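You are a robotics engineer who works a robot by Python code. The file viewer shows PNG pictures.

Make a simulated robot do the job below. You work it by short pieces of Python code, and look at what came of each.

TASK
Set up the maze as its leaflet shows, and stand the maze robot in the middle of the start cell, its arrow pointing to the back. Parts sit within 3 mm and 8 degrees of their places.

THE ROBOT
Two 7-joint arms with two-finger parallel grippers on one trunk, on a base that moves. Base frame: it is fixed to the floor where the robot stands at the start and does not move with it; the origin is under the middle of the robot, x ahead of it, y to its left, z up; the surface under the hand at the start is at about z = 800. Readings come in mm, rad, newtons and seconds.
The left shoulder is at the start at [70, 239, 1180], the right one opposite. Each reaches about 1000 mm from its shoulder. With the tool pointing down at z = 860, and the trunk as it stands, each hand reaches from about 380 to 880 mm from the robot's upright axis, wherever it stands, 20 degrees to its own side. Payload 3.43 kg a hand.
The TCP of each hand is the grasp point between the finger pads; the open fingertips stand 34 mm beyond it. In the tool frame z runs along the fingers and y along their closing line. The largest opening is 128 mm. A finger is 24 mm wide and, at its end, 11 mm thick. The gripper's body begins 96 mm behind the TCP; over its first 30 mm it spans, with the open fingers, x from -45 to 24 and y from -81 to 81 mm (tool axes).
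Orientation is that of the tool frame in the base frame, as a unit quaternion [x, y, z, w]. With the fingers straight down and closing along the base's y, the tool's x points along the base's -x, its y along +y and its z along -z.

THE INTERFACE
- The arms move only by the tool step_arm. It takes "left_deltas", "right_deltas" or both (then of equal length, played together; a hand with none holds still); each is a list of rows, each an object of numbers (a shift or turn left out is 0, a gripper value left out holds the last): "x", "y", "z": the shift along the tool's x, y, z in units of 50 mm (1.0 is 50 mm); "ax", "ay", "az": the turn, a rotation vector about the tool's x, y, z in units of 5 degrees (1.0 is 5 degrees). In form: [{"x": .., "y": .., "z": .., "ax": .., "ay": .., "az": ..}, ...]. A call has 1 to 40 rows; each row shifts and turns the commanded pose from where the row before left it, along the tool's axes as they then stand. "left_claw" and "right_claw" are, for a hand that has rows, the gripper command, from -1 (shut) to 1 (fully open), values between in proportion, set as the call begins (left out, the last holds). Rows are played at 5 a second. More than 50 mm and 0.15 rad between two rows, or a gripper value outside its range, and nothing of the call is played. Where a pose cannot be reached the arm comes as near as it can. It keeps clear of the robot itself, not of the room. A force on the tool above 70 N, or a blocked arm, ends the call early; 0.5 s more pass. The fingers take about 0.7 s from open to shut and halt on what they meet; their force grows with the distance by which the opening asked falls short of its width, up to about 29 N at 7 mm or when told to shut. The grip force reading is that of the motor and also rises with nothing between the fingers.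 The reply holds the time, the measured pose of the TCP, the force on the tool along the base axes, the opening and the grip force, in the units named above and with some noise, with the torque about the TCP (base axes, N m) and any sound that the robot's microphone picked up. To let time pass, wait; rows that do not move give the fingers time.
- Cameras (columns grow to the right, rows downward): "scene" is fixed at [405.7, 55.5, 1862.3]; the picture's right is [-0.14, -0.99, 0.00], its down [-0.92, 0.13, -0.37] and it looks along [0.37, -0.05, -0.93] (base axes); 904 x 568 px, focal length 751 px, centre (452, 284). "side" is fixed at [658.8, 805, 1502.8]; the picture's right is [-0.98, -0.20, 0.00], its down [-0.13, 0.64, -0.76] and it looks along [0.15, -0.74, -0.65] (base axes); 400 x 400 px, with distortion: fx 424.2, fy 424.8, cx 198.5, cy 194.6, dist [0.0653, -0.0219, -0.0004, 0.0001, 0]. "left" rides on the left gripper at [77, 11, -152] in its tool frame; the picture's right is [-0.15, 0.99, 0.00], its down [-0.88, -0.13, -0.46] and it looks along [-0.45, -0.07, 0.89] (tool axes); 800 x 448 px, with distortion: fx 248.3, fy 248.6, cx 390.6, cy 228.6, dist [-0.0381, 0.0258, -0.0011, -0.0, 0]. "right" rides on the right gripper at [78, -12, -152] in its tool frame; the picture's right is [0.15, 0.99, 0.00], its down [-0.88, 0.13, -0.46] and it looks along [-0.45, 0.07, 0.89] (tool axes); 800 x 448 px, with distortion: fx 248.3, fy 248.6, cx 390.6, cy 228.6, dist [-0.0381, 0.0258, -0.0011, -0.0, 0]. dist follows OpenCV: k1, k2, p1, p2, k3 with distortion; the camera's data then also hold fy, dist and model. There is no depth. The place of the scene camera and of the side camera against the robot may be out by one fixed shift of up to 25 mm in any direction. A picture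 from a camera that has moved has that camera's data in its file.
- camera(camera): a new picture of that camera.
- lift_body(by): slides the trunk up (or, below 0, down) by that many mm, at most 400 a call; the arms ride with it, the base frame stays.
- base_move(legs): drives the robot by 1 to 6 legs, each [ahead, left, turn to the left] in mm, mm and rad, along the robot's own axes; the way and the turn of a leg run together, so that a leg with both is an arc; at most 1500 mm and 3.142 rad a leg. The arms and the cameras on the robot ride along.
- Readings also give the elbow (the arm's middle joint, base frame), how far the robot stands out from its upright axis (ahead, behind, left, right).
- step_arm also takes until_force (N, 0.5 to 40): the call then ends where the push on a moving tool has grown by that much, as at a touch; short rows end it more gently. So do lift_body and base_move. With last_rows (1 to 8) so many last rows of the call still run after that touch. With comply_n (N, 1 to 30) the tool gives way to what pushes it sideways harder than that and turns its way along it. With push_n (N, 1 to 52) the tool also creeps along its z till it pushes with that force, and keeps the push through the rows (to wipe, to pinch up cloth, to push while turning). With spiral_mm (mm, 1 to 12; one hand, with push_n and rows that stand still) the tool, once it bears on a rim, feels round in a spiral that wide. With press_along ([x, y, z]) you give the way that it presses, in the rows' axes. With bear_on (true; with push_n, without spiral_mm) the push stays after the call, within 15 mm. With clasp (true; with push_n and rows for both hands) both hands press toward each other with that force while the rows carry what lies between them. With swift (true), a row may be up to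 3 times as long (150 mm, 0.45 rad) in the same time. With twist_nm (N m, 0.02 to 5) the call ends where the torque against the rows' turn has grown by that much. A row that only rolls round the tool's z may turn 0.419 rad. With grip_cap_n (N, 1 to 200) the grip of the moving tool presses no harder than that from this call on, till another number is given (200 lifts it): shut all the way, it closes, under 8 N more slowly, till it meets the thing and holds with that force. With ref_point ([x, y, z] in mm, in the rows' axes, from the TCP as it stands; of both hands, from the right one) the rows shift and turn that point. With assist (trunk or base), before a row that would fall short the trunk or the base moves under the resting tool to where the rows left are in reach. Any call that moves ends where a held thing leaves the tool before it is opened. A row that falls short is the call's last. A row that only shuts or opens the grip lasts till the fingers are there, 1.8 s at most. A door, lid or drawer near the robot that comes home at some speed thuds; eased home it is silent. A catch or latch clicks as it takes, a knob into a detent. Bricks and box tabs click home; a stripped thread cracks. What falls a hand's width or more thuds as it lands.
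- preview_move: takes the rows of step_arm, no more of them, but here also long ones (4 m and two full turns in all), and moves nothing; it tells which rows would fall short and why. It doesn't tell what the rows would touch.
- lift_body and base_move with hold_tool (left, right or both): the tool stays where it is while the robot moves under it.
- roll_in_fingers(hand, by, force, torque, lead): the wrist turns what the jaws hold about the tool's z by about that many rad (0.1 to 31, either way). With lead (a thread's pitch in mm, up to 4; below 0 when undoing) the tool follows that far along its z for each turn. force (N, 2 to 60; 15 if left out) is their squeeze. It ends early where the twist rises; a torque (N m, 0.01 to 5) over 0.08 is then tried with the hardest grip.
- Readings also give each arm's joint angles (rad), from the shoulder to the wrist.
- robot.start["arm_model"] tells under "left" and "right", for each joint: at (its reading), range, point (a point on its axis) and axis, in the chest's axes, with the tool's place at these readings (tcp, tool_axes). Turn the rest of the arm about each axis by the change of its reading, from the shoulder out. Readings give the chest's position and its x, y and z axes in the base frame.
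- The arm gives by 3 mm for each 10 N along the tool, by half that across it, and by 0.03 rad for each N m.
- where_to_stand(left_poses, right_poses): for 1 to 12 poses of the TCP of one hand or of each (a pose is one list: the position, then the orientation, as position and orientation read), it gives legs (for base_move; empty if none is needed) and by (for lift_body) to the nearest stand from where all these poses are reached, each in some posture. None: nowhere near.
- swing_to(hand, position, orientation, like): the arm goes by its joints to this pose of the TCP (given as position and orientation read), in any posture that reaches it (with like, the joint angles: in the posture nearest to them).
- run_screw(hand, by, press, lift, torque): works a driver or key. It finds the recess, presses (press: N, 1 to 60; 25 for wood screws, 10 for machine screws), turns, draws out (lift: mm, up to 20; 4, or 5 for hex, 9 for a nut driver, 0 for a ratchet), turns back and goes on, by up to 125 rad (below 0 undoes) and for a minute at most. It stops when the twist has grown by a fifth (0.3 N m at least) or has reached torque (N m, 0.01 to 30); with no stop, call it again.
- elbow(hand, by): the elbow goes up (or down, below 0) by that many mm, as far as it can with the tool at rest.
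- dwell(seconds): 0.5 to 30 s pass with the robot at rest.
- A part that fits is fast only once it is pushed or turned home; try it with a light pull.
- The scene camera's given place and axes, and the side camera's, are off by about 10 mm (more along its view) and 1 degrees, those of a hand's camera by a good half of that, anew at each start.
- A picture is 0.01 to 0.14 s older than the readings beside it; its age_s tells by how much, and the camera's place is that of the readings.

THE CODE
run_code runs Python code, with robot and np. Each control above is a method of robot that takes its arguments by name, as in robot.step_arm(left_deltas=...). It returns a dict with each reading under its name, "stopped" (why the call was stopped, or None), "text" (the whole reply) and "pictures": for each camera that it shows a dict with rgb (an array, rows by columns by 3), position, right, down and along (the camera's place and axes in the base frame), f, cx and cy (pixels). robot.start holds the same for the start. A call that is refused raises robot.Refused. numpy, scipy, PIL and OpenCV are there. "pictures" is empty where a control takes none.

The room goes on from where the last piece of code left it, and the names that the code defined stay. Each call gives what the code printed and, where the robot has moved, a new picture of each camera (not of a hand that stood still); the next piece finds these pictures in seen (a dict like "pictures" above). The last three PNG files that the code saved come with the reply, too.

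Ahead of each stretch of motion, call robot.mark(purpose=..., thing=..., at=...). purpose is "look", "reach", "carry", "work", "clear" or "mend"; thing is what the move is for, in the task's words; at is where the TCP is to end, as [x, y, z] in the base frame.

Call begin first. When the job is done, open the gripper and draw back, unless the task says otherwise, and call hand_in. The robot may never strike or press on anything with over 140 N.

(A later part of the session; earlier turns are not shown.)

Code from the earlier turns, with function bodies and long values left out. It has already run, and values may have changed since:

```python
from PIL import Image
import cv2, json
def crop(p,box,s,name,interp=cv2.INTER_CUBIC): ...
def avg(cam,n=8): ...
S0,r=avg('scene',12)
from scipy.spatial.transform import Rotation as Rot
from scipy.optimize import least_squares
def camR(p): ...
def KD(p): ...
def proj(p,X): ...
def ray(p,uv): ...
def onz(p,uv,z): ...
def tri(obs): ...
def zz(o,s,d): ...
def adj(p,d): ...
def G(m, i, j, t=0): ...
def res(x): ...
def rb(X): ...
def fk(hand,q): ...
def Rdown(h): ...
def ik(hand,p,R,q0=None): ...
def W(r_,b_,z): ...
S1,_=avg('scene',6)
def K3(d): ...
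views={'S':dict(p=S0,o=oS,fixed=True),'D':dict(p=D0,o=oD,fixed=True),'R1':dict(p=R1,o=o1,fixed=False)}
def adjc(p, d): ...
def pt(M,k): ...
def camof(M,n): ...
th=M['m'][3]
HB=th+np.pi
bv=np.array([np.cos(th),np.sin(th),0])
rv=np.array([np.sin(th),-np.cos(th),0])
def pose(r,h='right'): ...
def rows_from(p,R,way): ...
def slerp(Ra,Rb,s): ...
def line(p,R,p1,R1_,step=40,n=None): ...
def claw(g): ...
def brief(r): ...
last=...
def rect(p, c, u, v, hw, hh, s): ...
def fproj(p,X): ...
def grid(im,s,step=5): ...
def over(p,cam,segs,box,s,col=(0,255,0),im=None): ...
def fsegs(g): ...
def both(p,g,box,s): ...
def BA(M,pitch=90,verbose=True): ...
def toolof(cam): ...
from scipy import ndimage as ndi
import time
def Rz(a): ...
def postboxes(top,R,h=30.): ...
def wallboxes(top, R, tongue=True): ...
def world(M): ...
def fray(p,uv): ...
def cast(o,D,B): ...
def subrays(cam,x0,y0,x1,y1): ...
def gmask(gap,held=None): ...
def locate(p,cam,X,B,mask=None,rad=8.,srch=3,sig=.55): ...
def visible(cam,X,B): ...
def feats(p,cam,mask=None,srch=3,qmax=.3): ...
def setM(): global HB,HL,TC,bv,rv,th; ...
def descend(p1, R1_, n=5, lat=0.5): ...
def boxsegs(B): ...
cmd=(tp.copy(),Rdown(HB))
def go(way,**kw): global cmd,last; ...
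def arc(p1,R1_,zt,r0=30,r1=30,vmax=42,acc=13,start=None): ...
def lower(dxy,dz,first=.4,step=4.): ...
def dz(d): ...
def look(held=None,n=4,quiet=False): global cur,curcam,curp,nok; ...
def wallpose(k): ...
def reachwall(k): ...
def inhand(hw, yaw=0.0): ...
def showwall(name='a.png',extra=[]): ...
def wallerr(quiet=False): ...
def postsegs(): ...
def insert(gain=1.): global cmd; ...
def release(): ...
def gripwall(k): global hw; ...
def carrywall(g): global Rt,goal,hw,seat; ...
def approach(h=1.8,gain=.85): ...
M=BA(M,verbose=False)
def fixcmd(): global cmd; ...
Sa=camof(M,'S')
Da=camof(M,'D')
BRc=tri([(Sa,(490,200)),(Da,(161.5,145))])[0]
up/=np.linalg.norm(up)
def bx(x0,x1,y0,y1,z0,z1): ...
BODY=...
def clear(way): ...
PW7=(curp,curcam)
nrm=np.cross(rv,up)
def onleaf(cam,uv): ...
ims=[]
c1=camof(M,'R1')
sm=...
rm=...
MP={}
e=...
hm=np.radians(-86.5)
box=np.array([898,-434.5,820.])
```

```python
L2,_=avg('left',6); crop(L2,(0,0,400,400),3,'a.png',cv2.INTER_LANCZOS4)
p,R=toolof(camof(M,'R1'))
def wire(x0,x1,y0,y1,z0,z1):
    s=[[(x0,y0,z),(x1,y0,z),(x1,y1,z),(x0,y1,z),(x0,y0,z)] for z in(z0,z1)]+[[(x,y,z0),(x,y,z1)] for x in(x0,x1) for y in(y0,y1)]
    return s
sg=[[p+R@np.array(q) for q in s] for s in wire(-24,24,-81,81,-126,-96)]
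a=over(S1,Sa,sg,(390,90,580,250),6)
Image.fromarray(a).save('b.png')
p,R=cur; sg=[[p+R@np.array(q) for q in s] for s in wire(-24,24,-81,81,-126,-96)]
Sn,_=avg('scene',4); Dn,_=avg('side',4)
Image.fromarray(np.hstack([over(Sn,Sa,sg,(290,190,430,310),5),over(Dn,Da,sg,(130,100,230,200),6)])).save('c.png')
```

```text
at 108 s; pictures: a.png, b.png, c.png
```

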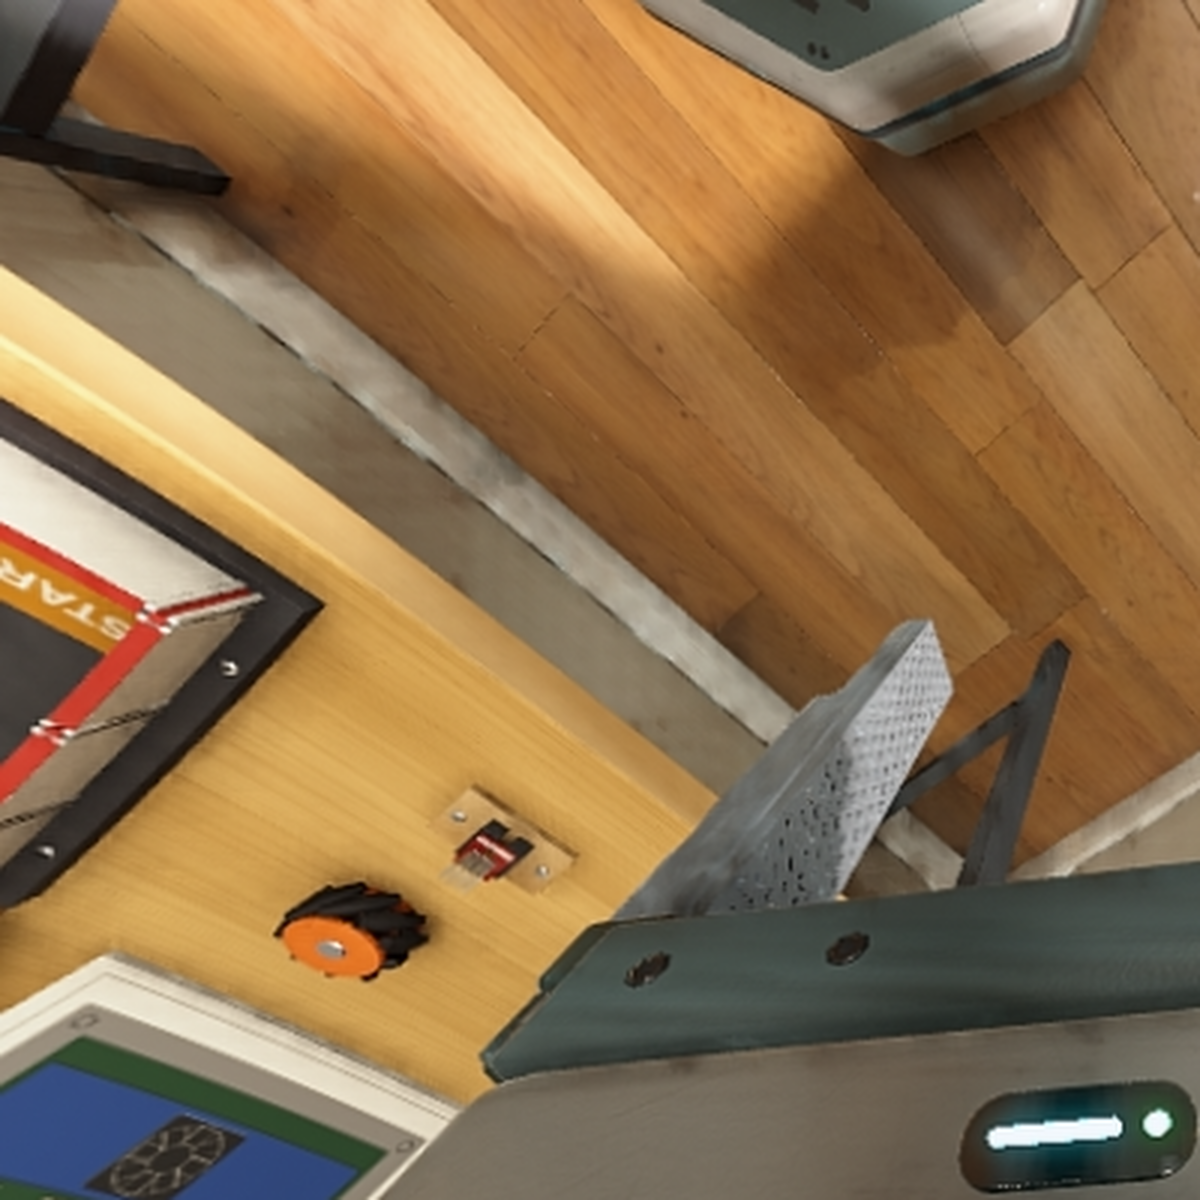

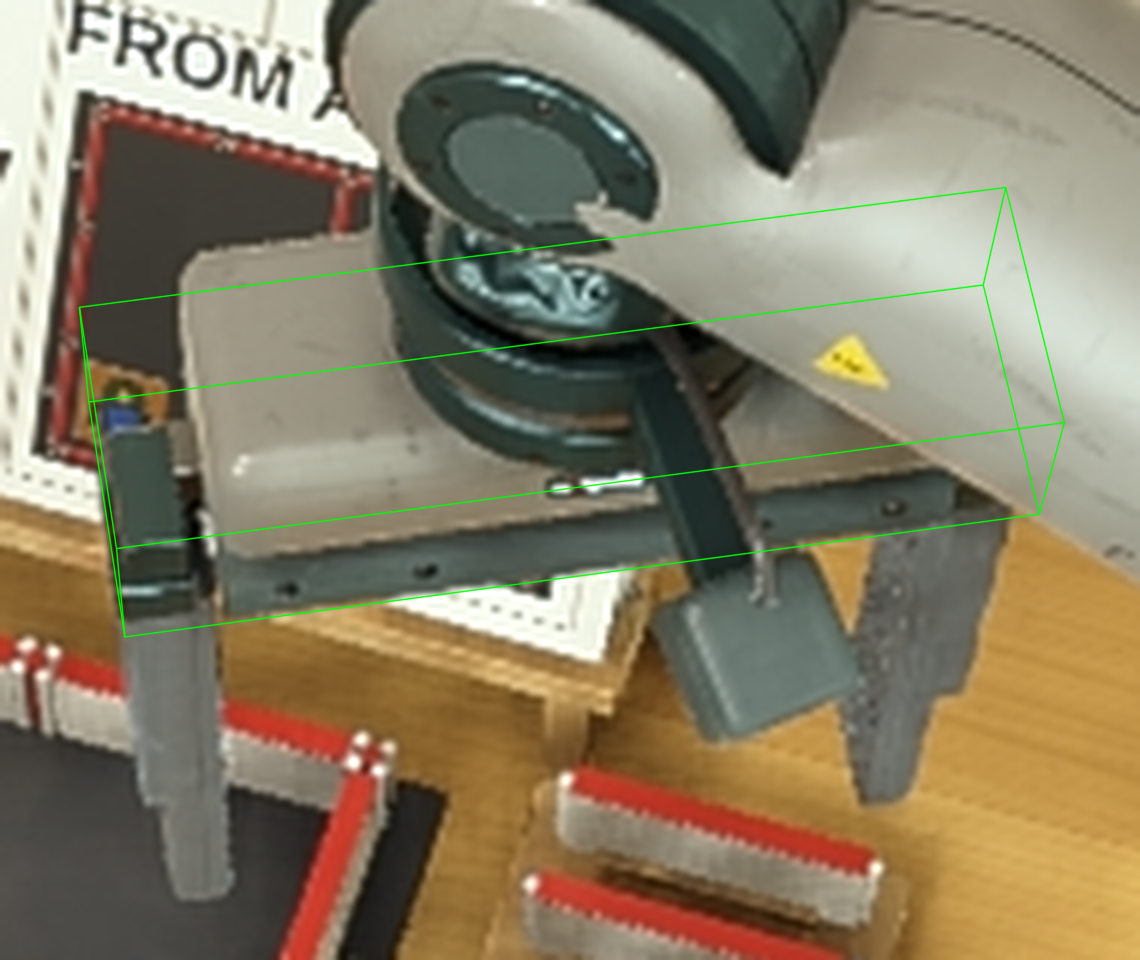

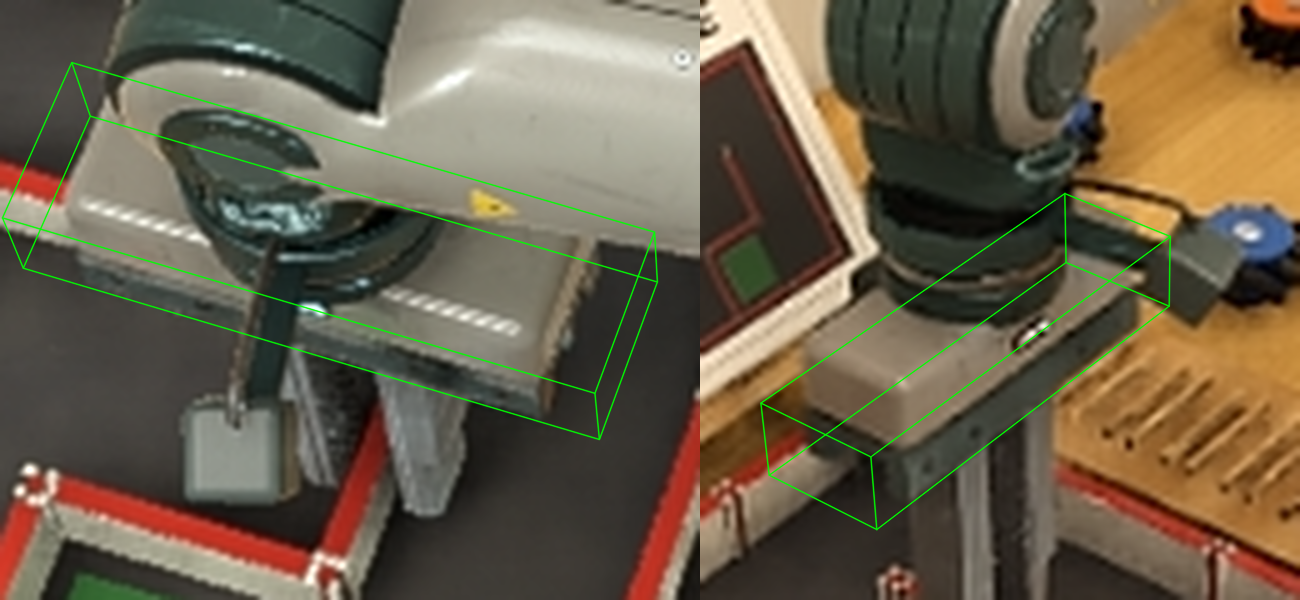

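```python
z3=lambda a:(np.array(a,float)+.5)/3-.5
X=np.array([G(M['m'],0,0,1),G(M['m'],0,1,1),tri([(Sa,(132.3,190.3)),(Da,(16,324.5))])[0]]); U=z3([(155,618),(50,731),(331,949)]); print(X,fproj(L2,X)-U)
s=least_squares(lambda d:np.r_[(fproj(adjc(L2,d),X)-U).ravel()/.7,d/np.r_[4,4,7,.007,.007,.007]],np.zeros(6),x_scale='jac'); print(s.x*np.r_[1,1,1,1e3,1e3,1e3])
for cam in (L2,adjc(L2,s.x)):
    print(rb(onz(cam,z3([(245,238),(450,405),(620,555),(795,710),(1030,862),(1190,790),(1060,640),(228,180)]),0)))
```

```text
[[ 835.29  406.13  838.24]
 [ 916.13  366.57  838.24]
 [1043.18  449.56  824.22]] [[-13.98   0.03]
 [-16.     2.01]
 [ -8.34   3.05]]
[-0.69  0.34 -6.9  -0.5  -4.43 -1.98]
[[ -125.  1062.     0.]
 [ -368.  1058.     0.]
 [ -642.  1060.     0.]
 [ -991.  1058.     0.]
 [-1486.   960.     0.]
 [-1539.   615.     0.]
 [-1172.   606.     0.]
 [  -91.  1011.     0.]]
[[ -111.  1075.     0.]
 [ -356.  1070.     0.]
 [ -634.  1072.     0.]
 [ -986.  1070.     0.]
 [-1485.   970.     0.]
 [-1537.   621.     0.]
 [-1168.   613.     0.]
 [  -77.  1024.     0.]]
at 108 s; pictures: none, as the robot has not moved
```

```python
LEAN=Rot.from_euler('y',np.radians(-8)).as_matrix()
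Rm=Rdown(hm+np.pi)@LEAN; print('tool z',Rm[:,2],Rm[:,2]@bv)
BODY=np.vstack([bx(-45,24,-66,66,-150,-96),bx(50,100,-32,8,-180,-135),bx(-18,18,-58,58,-96,0),bx(-13,13,-46,46,0,34),bx(-50,50,-50,50,-300,-150)])
tip=np.array([897.5,-434,807.]); tp=tip-34*Rm[:,2]
way=arc(tp+[0,0,34],Rm,905,22,22); Pn=np.vstack([p+BODY@R.T for p,R in way]); print(len(way),clear(way),rb(Pn).max(0))
pv=robot.preview_move(right_deltas=rows_from(*cmd,way+[(tp,Rm)]))['text']; assert 'short' not in pv,pv
assert rb(Pn).max(0)[1]<1071
robot.mark(purpose='reach',thing='maze robot',at=tp.tolist())
go(way,right_claw=claw(66))
PM,_=avg('right',6); cm=adjc(PM,M['mount']); print(toolof(cm)[0],cmd[0])
fw=np.array([np.cos(hm),np.sin(hm),0]); rt=np.array([np.sin(hm),-np.cos(hm),0])
crop(PM,(335,150,445,250),11,'a.png',cv2.INTER_LANCZOS4)
Image.fromarray(np.hstack([grid(rect(cm,np.r_[tip[:2],z],rt,fw,35,45,10),10) for z in(821,804)])).save('b.png')
```

```text
tool z [ 0.01 -0.14 -0.99] 0.06869171749693127
18 26.54012794272778 [  51. 1067. 1209.]
t 113.1 p [ 897.8 -428.5  872. ] head 93.64 tilt [  12.51 -126.65] F [0.2, -0.3, 0.2] T [0.02, 0.0, -0.02] gap 66.4 0.0 stop None []
[ 898.29 -430.04  871.96] [ 897.21 -429.28  874.67]
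at 113 s; pictures: scene, right, side, a.png, b.png
```

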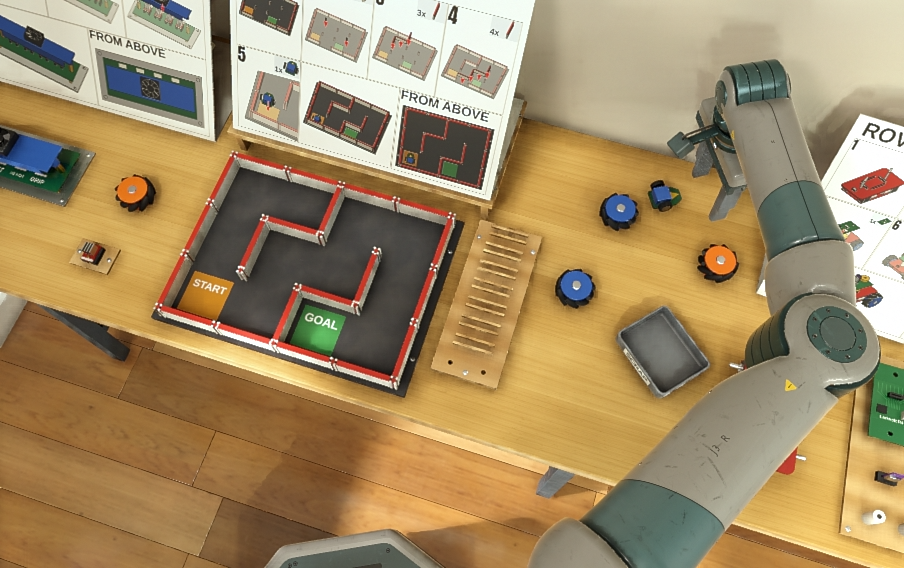

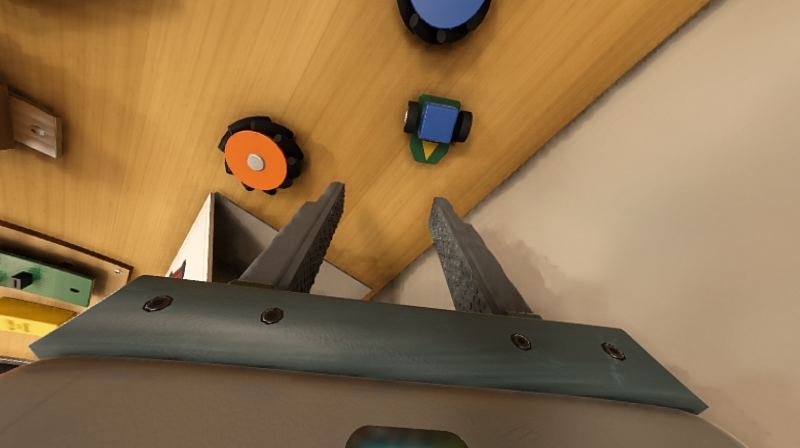

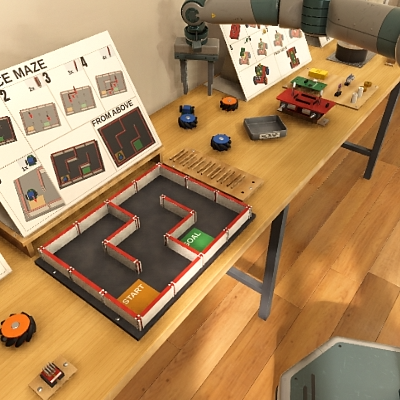

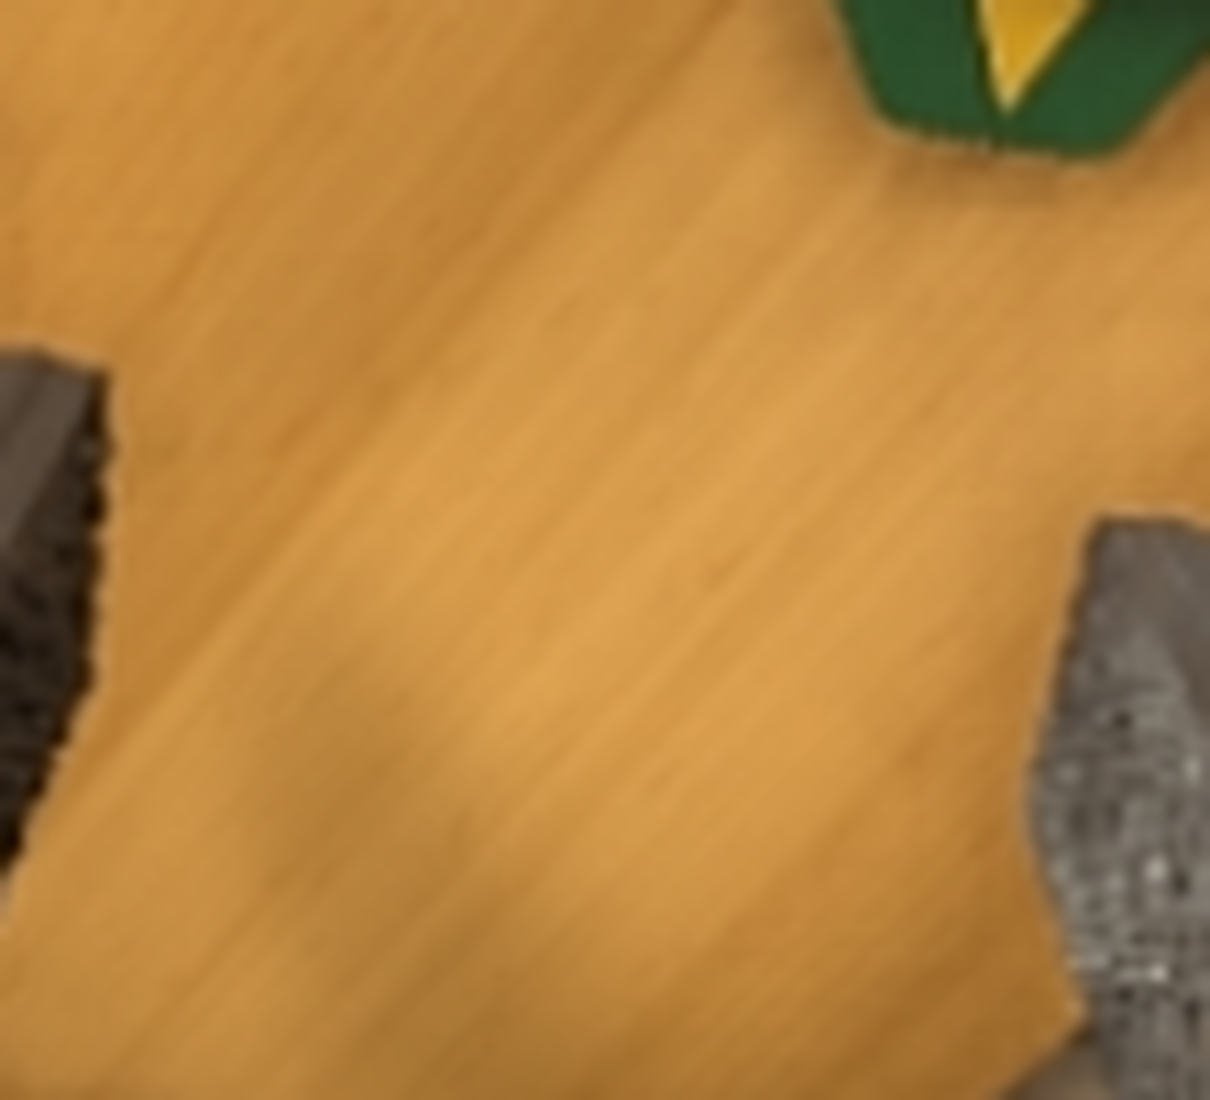

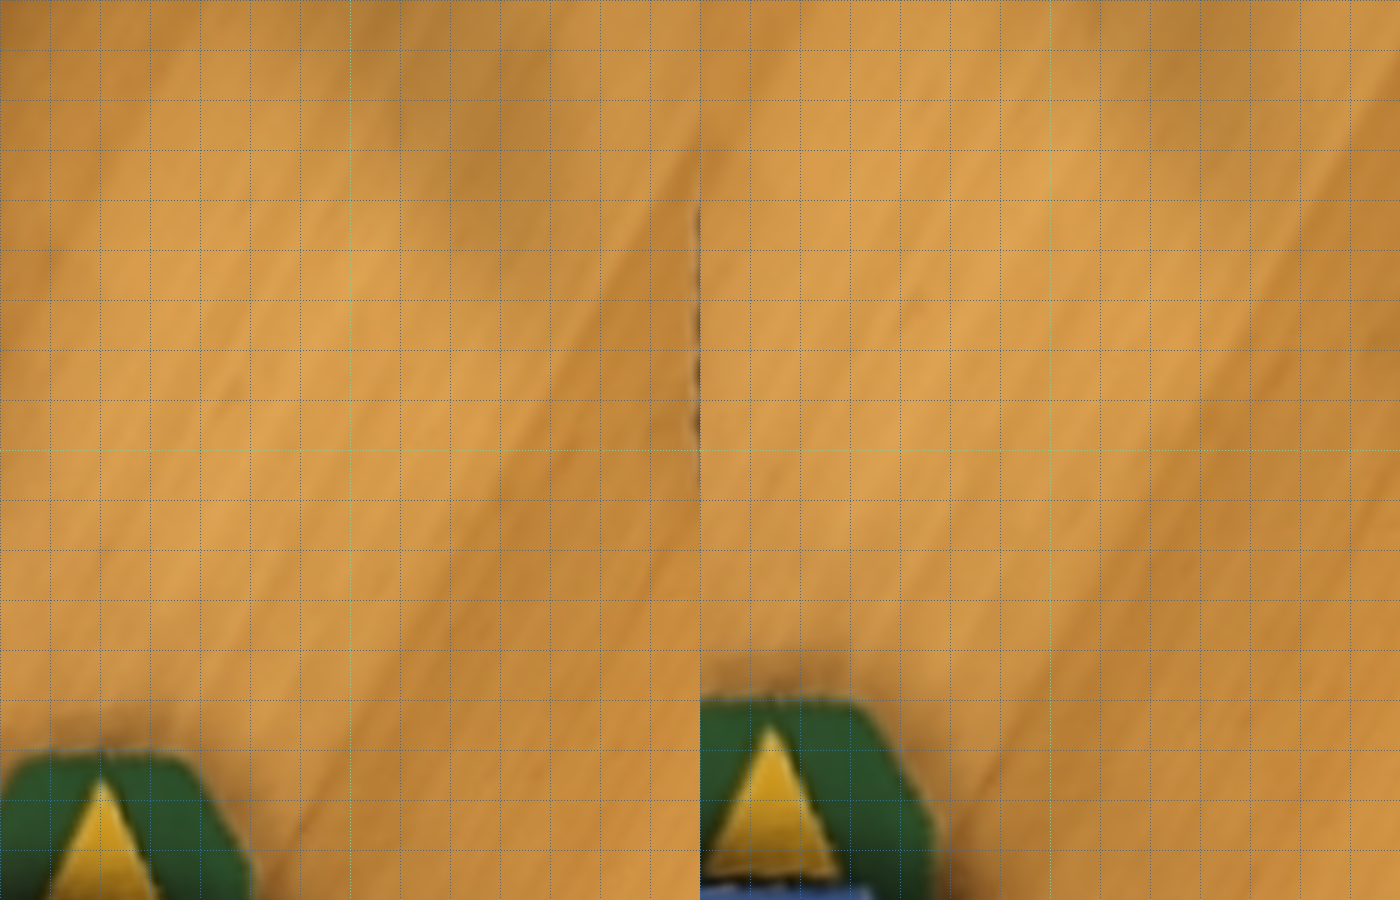

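```python
time.sleep(1.0)
PM2,_=avg('right',6); Sm,_=avg('scene',6); Dm,_=avg('side',4)
print('change in hand picture',np.abs(PM2['rgbf']-PM['rgbf'])[80:180,390:490].max())
cm=adjc(PM2,M['mount'])
c=onz(cm,(437,123),821)[0]; print(c,rb(c))
Image.fromarray(np.hstack([grid(rect(cm,np.r_[c[:2],z],rt,fw,35,45,10),10) for z in(821,804)])).save('b.png')
Image.fromarray(np.hstack([over(PM2,cm,[],(395,85,485,175),8),over(Sm,Sa,[],(640,172,685,217),16)])).save('a.png')
d=np.abs(Sm['rgbf']-S0['rgbf']).max(2); Image.fromarray(np.clip(d*3,0,255).astype(np.uint8)).save('c.png')
```

```text
change in hand picture 12.1666565
[ 920.21 -372.6   821.  ] [[-70. 990. 821.]]
at 113 s; pictures: b.png, a.png, c.png
```

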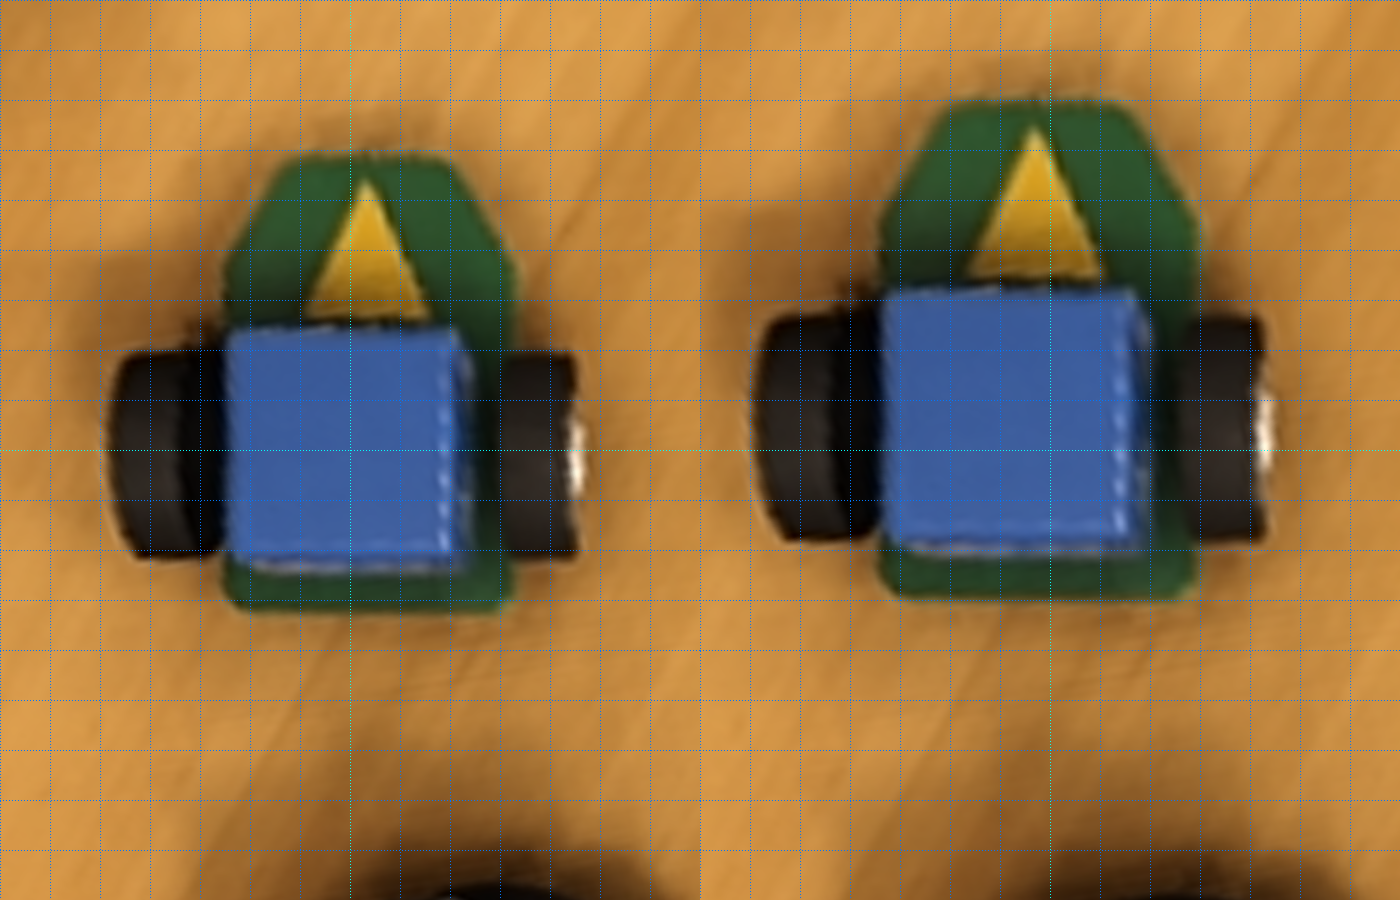

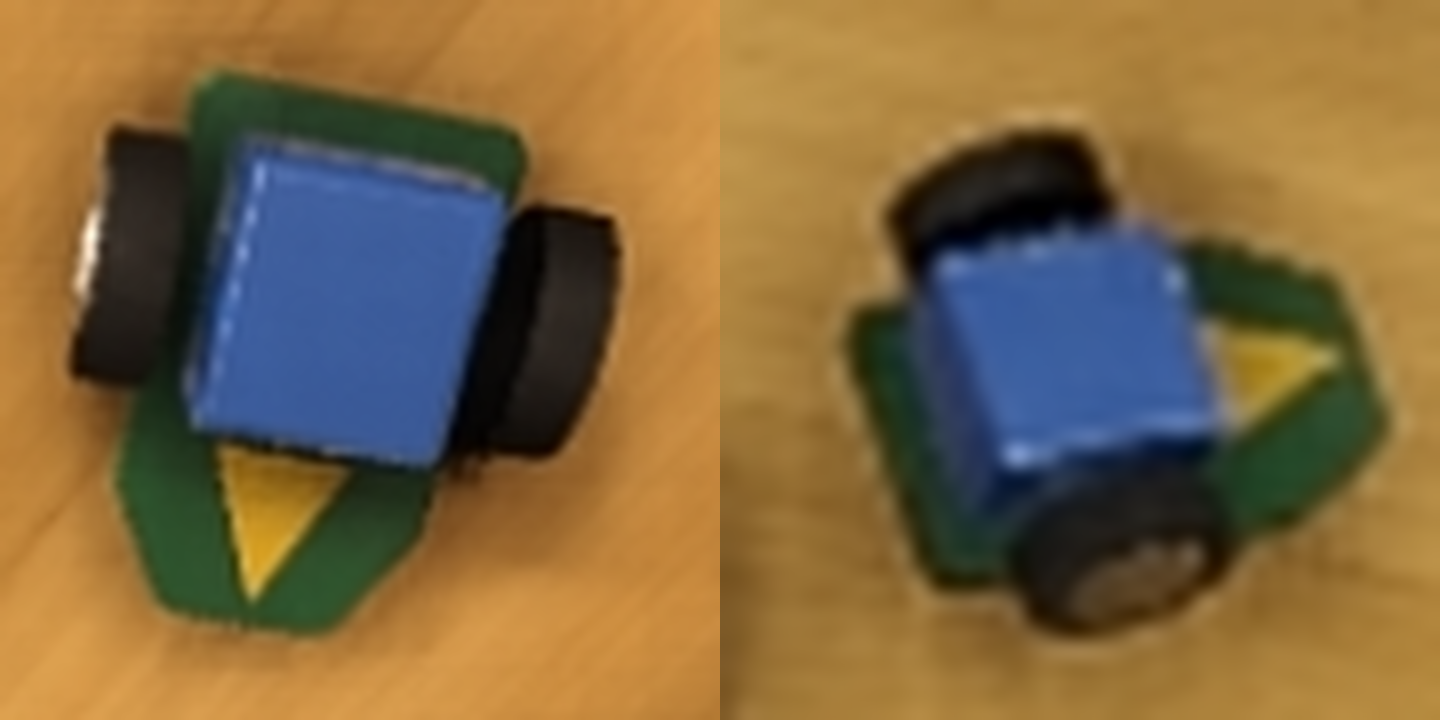

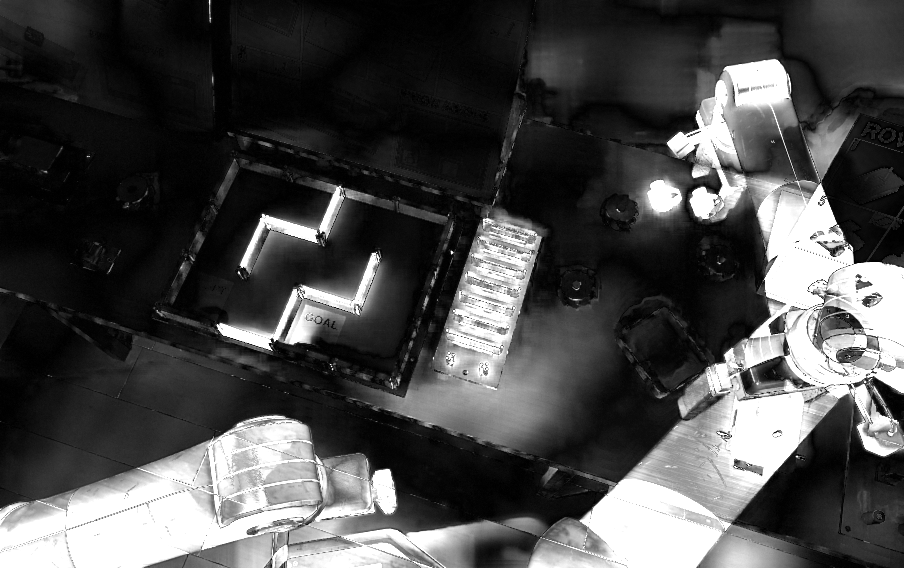

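```python
def pcb(p,cam,guess,h,z,show=None):
    # middle and heading of the green board, from a rectified view
    f=np.array([np.cos(h),np.sin(h),0]); r=np.array([np.sin(h),-np.cos(h),0]); c0=np.r_[guess[:2],z]
    im=rect(p,c0,r,f,35,40,10).astype(float); g=(im[...,1]>im[...,0]*1.0+3)&(im[...,1]>im[...,2]*1.15)
    g=ndi.binary_opening(g,iterations=3); ys,xs=np.nonzero(g)
    x0,x1=np.percentile(xs,[.3,99.7]); y0,y1=np.percentile(ys,[.3,99.7])
    if show: Image.fromarray(grid(im.astype(np.uint8),10)).save(show)
    return c0+r*((x0+x1+1)/20-35)+f*(40-(y0+y1+1)/20),((x1-x0)/10,(y1-y0)/10)
pc=np.r_[c[:2],804.5]-1.0*rt+9.9*fw; print(pc,pcb(PM2,cm,pc,hm,804.5))
tip=np.r_[(pc-9*fw)[:2],807.5]; tp=tip-34*Rm[:,2]; off=np.array([.8,0,-2.5])
robot.mark(purpose='reach',thing='maze robot',at=tp.tolist())
go(line(*cmd,tp-off+[0,0,24],Rm,n=5))
PM3,_=avg('right',4); cm=adjc(PM3,M['mount']); pc2,sz=pcb(PM3,cm,pc,hm,804.5,'b.png'); P_,R_=toolof(cm); print(pc2,sz,P_-cmd[0])
assert np.linalg.norm(pc2-pc)<3.5 and abs(sz[1]-50)<2.5
d=np.r_[(pc2-9*fw)[:2],807.5]-(P_+34*R_[:,2]); print('to go',d)
go(line(*cmd,cmd[0]+d,Rm,n=4))
PM4,_=avg('right',4); cm=adjc(PM4,M['mount']); pc3,sz=pcb(PM4,cm,pc,hm,804.5,'c.png'); P_,R_=toolof(cm); print(pc3,sz,'tip',P_+34*R_[:,2],'pcb in tool',R_.T@(pc3-P_))
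crop(PM4,(325,165,455,265),9,'a.png',cv2.INTER_LANCZOS4)
```

```text
[ 921.81 -382.42  804.5 ] (array([ 918.88, -375.59,  804.5 ]), (np.float64(31.5), np.float64(50.3)))
t 114.6 p [ 919.8 -367.1  865.4] head 93.64 tilt [  12.6  -129.45] F [-0.2, -0.6, 0.0] T [-0.01, 0.01, -0.02] gap 66.4 0.0 stop None []
[ 918.17 -376.23  804.5 ] (np.float64(32.4), np.float64(50.9)) [ 0.45 -0.42 -2.89]
Traceback (most recent call last):
  File "code50", line 15, in <module>
    assert np.linalg.norm(pc2-pc)<3.5 and abs(sz[1]-50)<2.5
           ^^^^^^^^^^^^^^^^^^^^^^^^^^^^^^^^^^^^^^^^^^^^^^^^
AssertionError
at 115 s; pictures: scene, right, side, b.png
```

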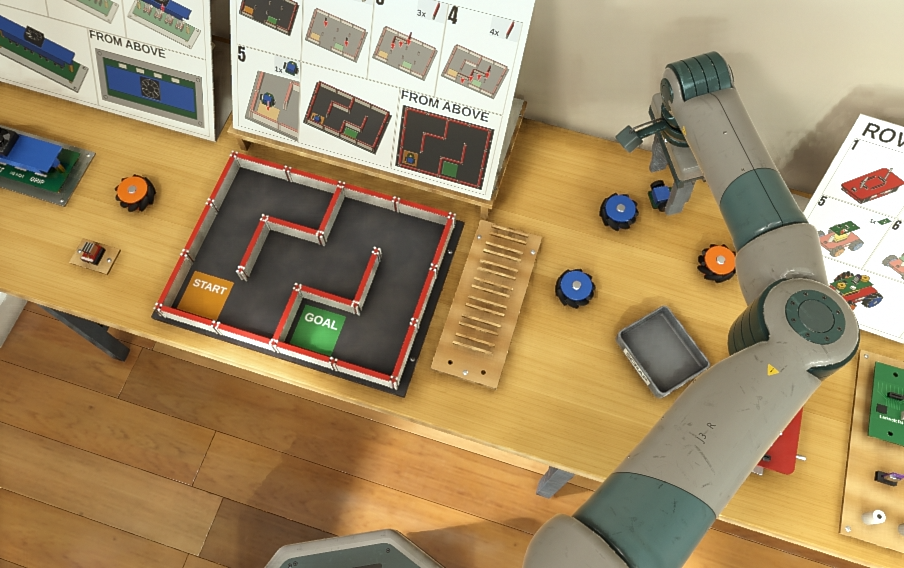

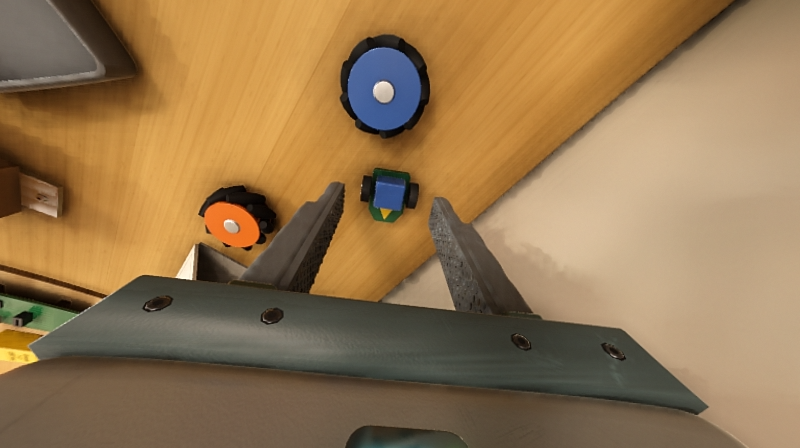

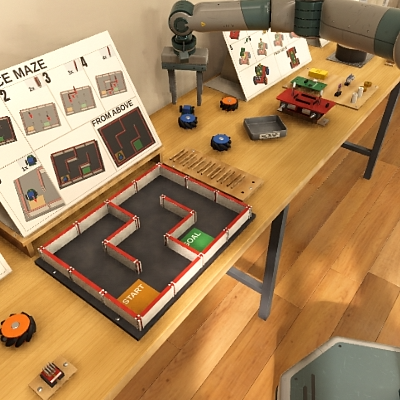

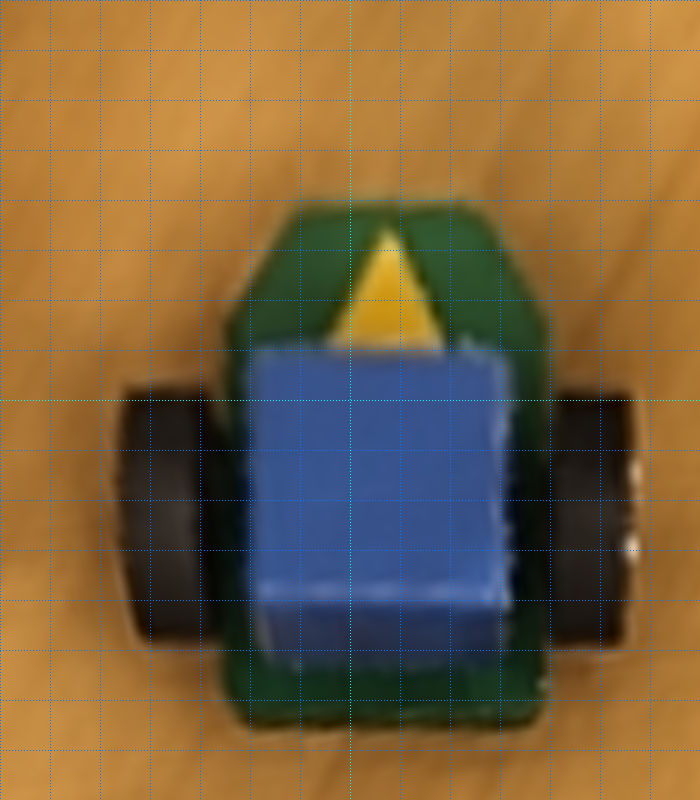

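```python
cm=adjc(PM3,M['mount']); pc2,sz=pcb(cm,cm,pc,hm,804.5,'b.png'); P_,R_=toolof(cm); print(pc2,sz,P_-cmd[0])
assert np.linalg.norm(pc2-pc)<3.5 and abs(sz[1]-50)<2.5
d=np.r_[(pc2-9*fw)[:2],807.5]-(P_+34*R_[:,2]); print('to go',d)
robot.mark(purpose='reach',thing='maze robot',at=tp.tolist())
go(line(*cmd,cmd[0]+d,Rm,n=4))
PM4,_=avg('right',4); cm=adjc(PM4,M['mount']); pc3,sz=pcb(cm,cm,pc,hm,804.5,'c.png'); P_,R_=toolof(cm); print(pc3,sz,'tip',P_+34*R_[:,2],'pcb in tool',R_.T@(pc3-P_))
crop(PM4,(325,165,455,265),9,'a.png',cv2.INTER_LANCZOS4)
```

```text
[ 921.92 -381.01  804.5 ] (np.float64(31.3), np.float64(48.9)) [ 0.45 -0.42 -2.89]
to go [  0.52   1.52 -23.57]
t 116.0 p [ 922.9 -366.4  841. ] head 93.64 tilt [  12.51 -126.65] F [-0.6, 0.1, 0.3] T [-0.02, 0.02, 0.01] gap 66.4 0.0 stop None []
[ 921.84 -381.32  804.5 ] (np.float64(31.3), np.float64(49.3)) tip [ 922.12 -371.16  807.99] pcb in tool [-9.59 -0.93 38.77]
at 116 s; pictures: scene, right, side, b.png, c.png, a.png
```

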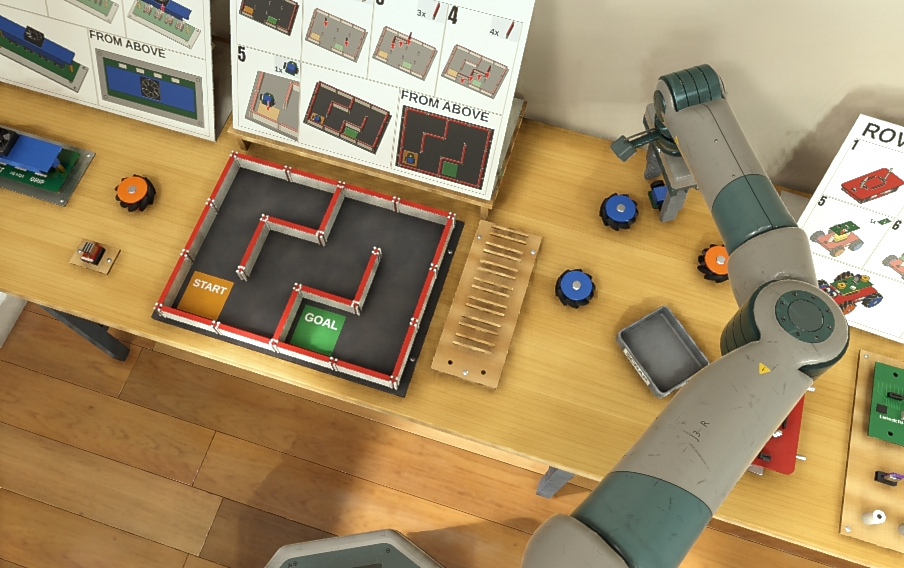

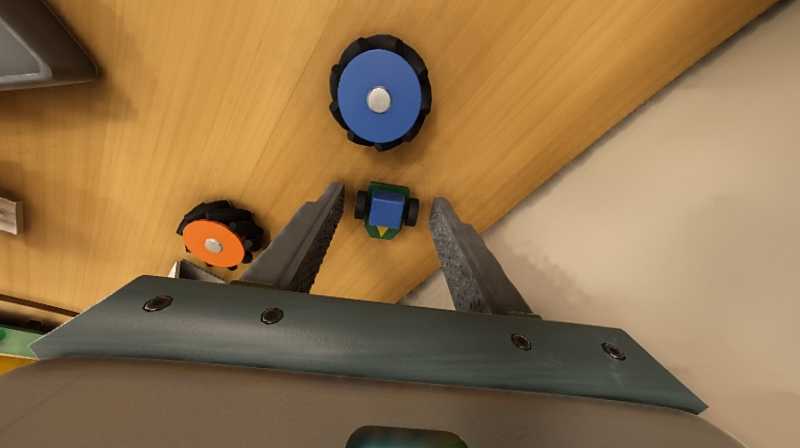

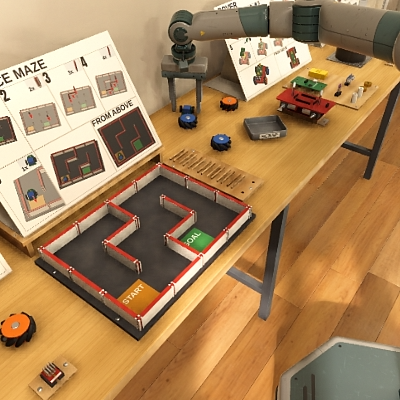

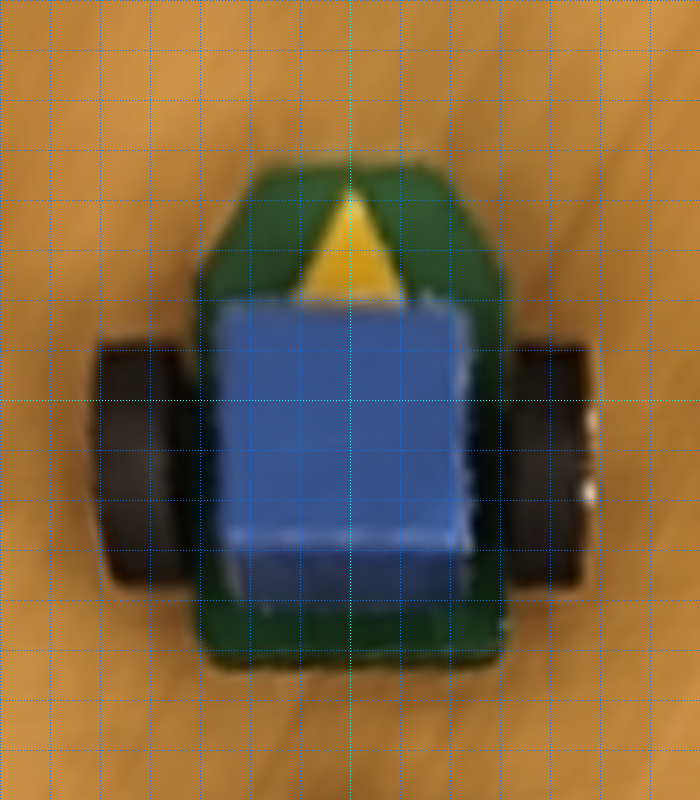

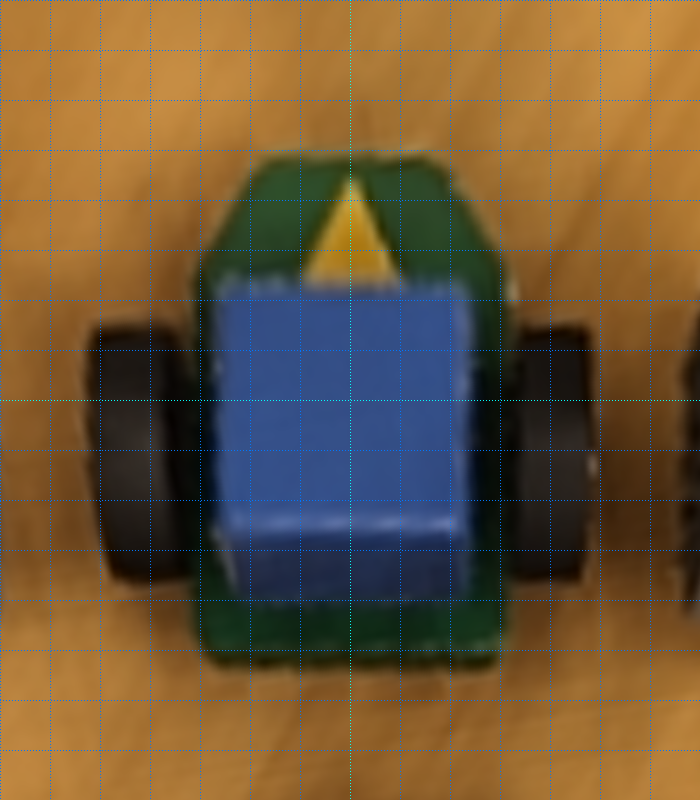

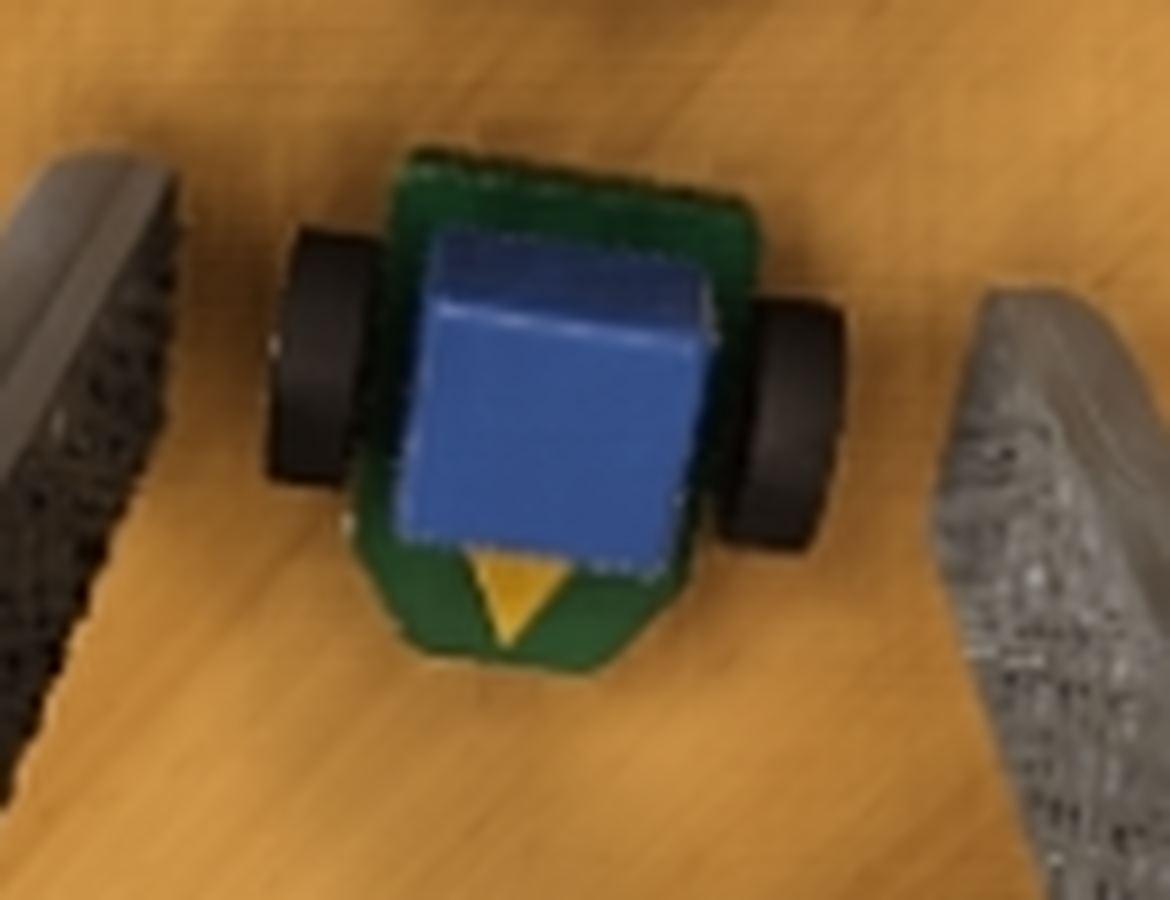

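```python
go([cmd],right_claw=-1,grip_cap_n=18)
PM5,_=avg('right',4); cm=adjc(PM5,M['mount']); pc5,sz=pcb(cm,cm,pc,hm,804.5,'c.png'); P_,R_=toolof(cm); hpc=R_.T@(pc5-P_); Rmt=R_.T@Rz(hm); print(sz,'pcb in tool',hpc)
assert 43<last['right_finger_gap']<52 and abs(hpc-[-9.6,0,38.8]).max()<2.5
cs=G(M['m'],.5,.5,0); Rs=Rdown(HB)@LEAN; seat=cs+[0,0,4.5]-Rs@hpc
way=arc(seat+[0,0,34],Rs,910,r0=26,r1=22,vmax=40)
a_,b_=cmd[0],way[-1][0]; L=np.linalg.norm((b_-a_)[:2]); u=np.r_[(b_-a_)[:2]/L,0]; nn=np.cross([0,0,1],u); nn*=-np.sign(nn@bv)
way=[(p+nn*45*np.sin(np.pi*np.clip((p-a_)@u/L,0,1)),R) for p,R in way]
print(len(way),clear(way)); assert clear(way)>25
pv=robot.preview_move(right_deltas=rows_from(*cmd,way+[(seat,Rs)]))['text']; assert 'short' not in pv,pv
robot.mark(purpose='carry',thing='maze robot, to the middle of the start cell',at=seat.tolist())
go(way); HELDM=(36,26,18,46); look(held=HELDM)
def mouseerr(show):
    g=cur[0]+cur[1]@hpc; q,sz=pcb(curcam,curcam,g,th,g[2],show); print('pcb seen - expected',q-g,sz)
    e=q-cs-[0,0,4.5]; print('right %.2f back %.2f up %.2f'%(e@rv,e@bv,e[2])); return e
e=mouseerr('b.png'); crop(curp,(315,135,465,265),8,'a.png',cv2.INTER_LANCZOS4)
```

```text
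t 117.3 p [ 923.  -366.2  841. ] head 93.65 tilt [   9.78 -129.54] F [0.0, 0.2, -0.1] T [-0.01, -0.01, -0.02] gap 45.1 15.8 stop None []
(np.float64(31.3), np.float64(48.9)) pcb in tool [-9.16 -0.01 37.08]
23 38.32598423347184
t 123.3 p [841.6 351.2 884.6] head 154.01 tilt [125.37 -51.42] F [-0.4, 0.2, -1.5] T [0.0, 0.0, -0.02] gap 45.3 15.9 stop None []
R62 n 7 / 7 rms [0.15 0.13] corr [ 1.54 -0.41 -0.19  0.66  1.96  0.7 ] 
  TCP [841.53 350.51 884.91] head-th 180.12 tilt [125.86 -55.59] cam-read [-0.07 -0.69  0.31] cam-cmd [-1.62 -1.68  2.63]
pcb seen - expected [ 0.54 -0.26  0.  ] (np.float64(32.3), np.float64(51.5))
right 2.00 back -0.18 up 36.61
at 123 s; pictures: scene, right, side, c.png, b.png, a.png
```

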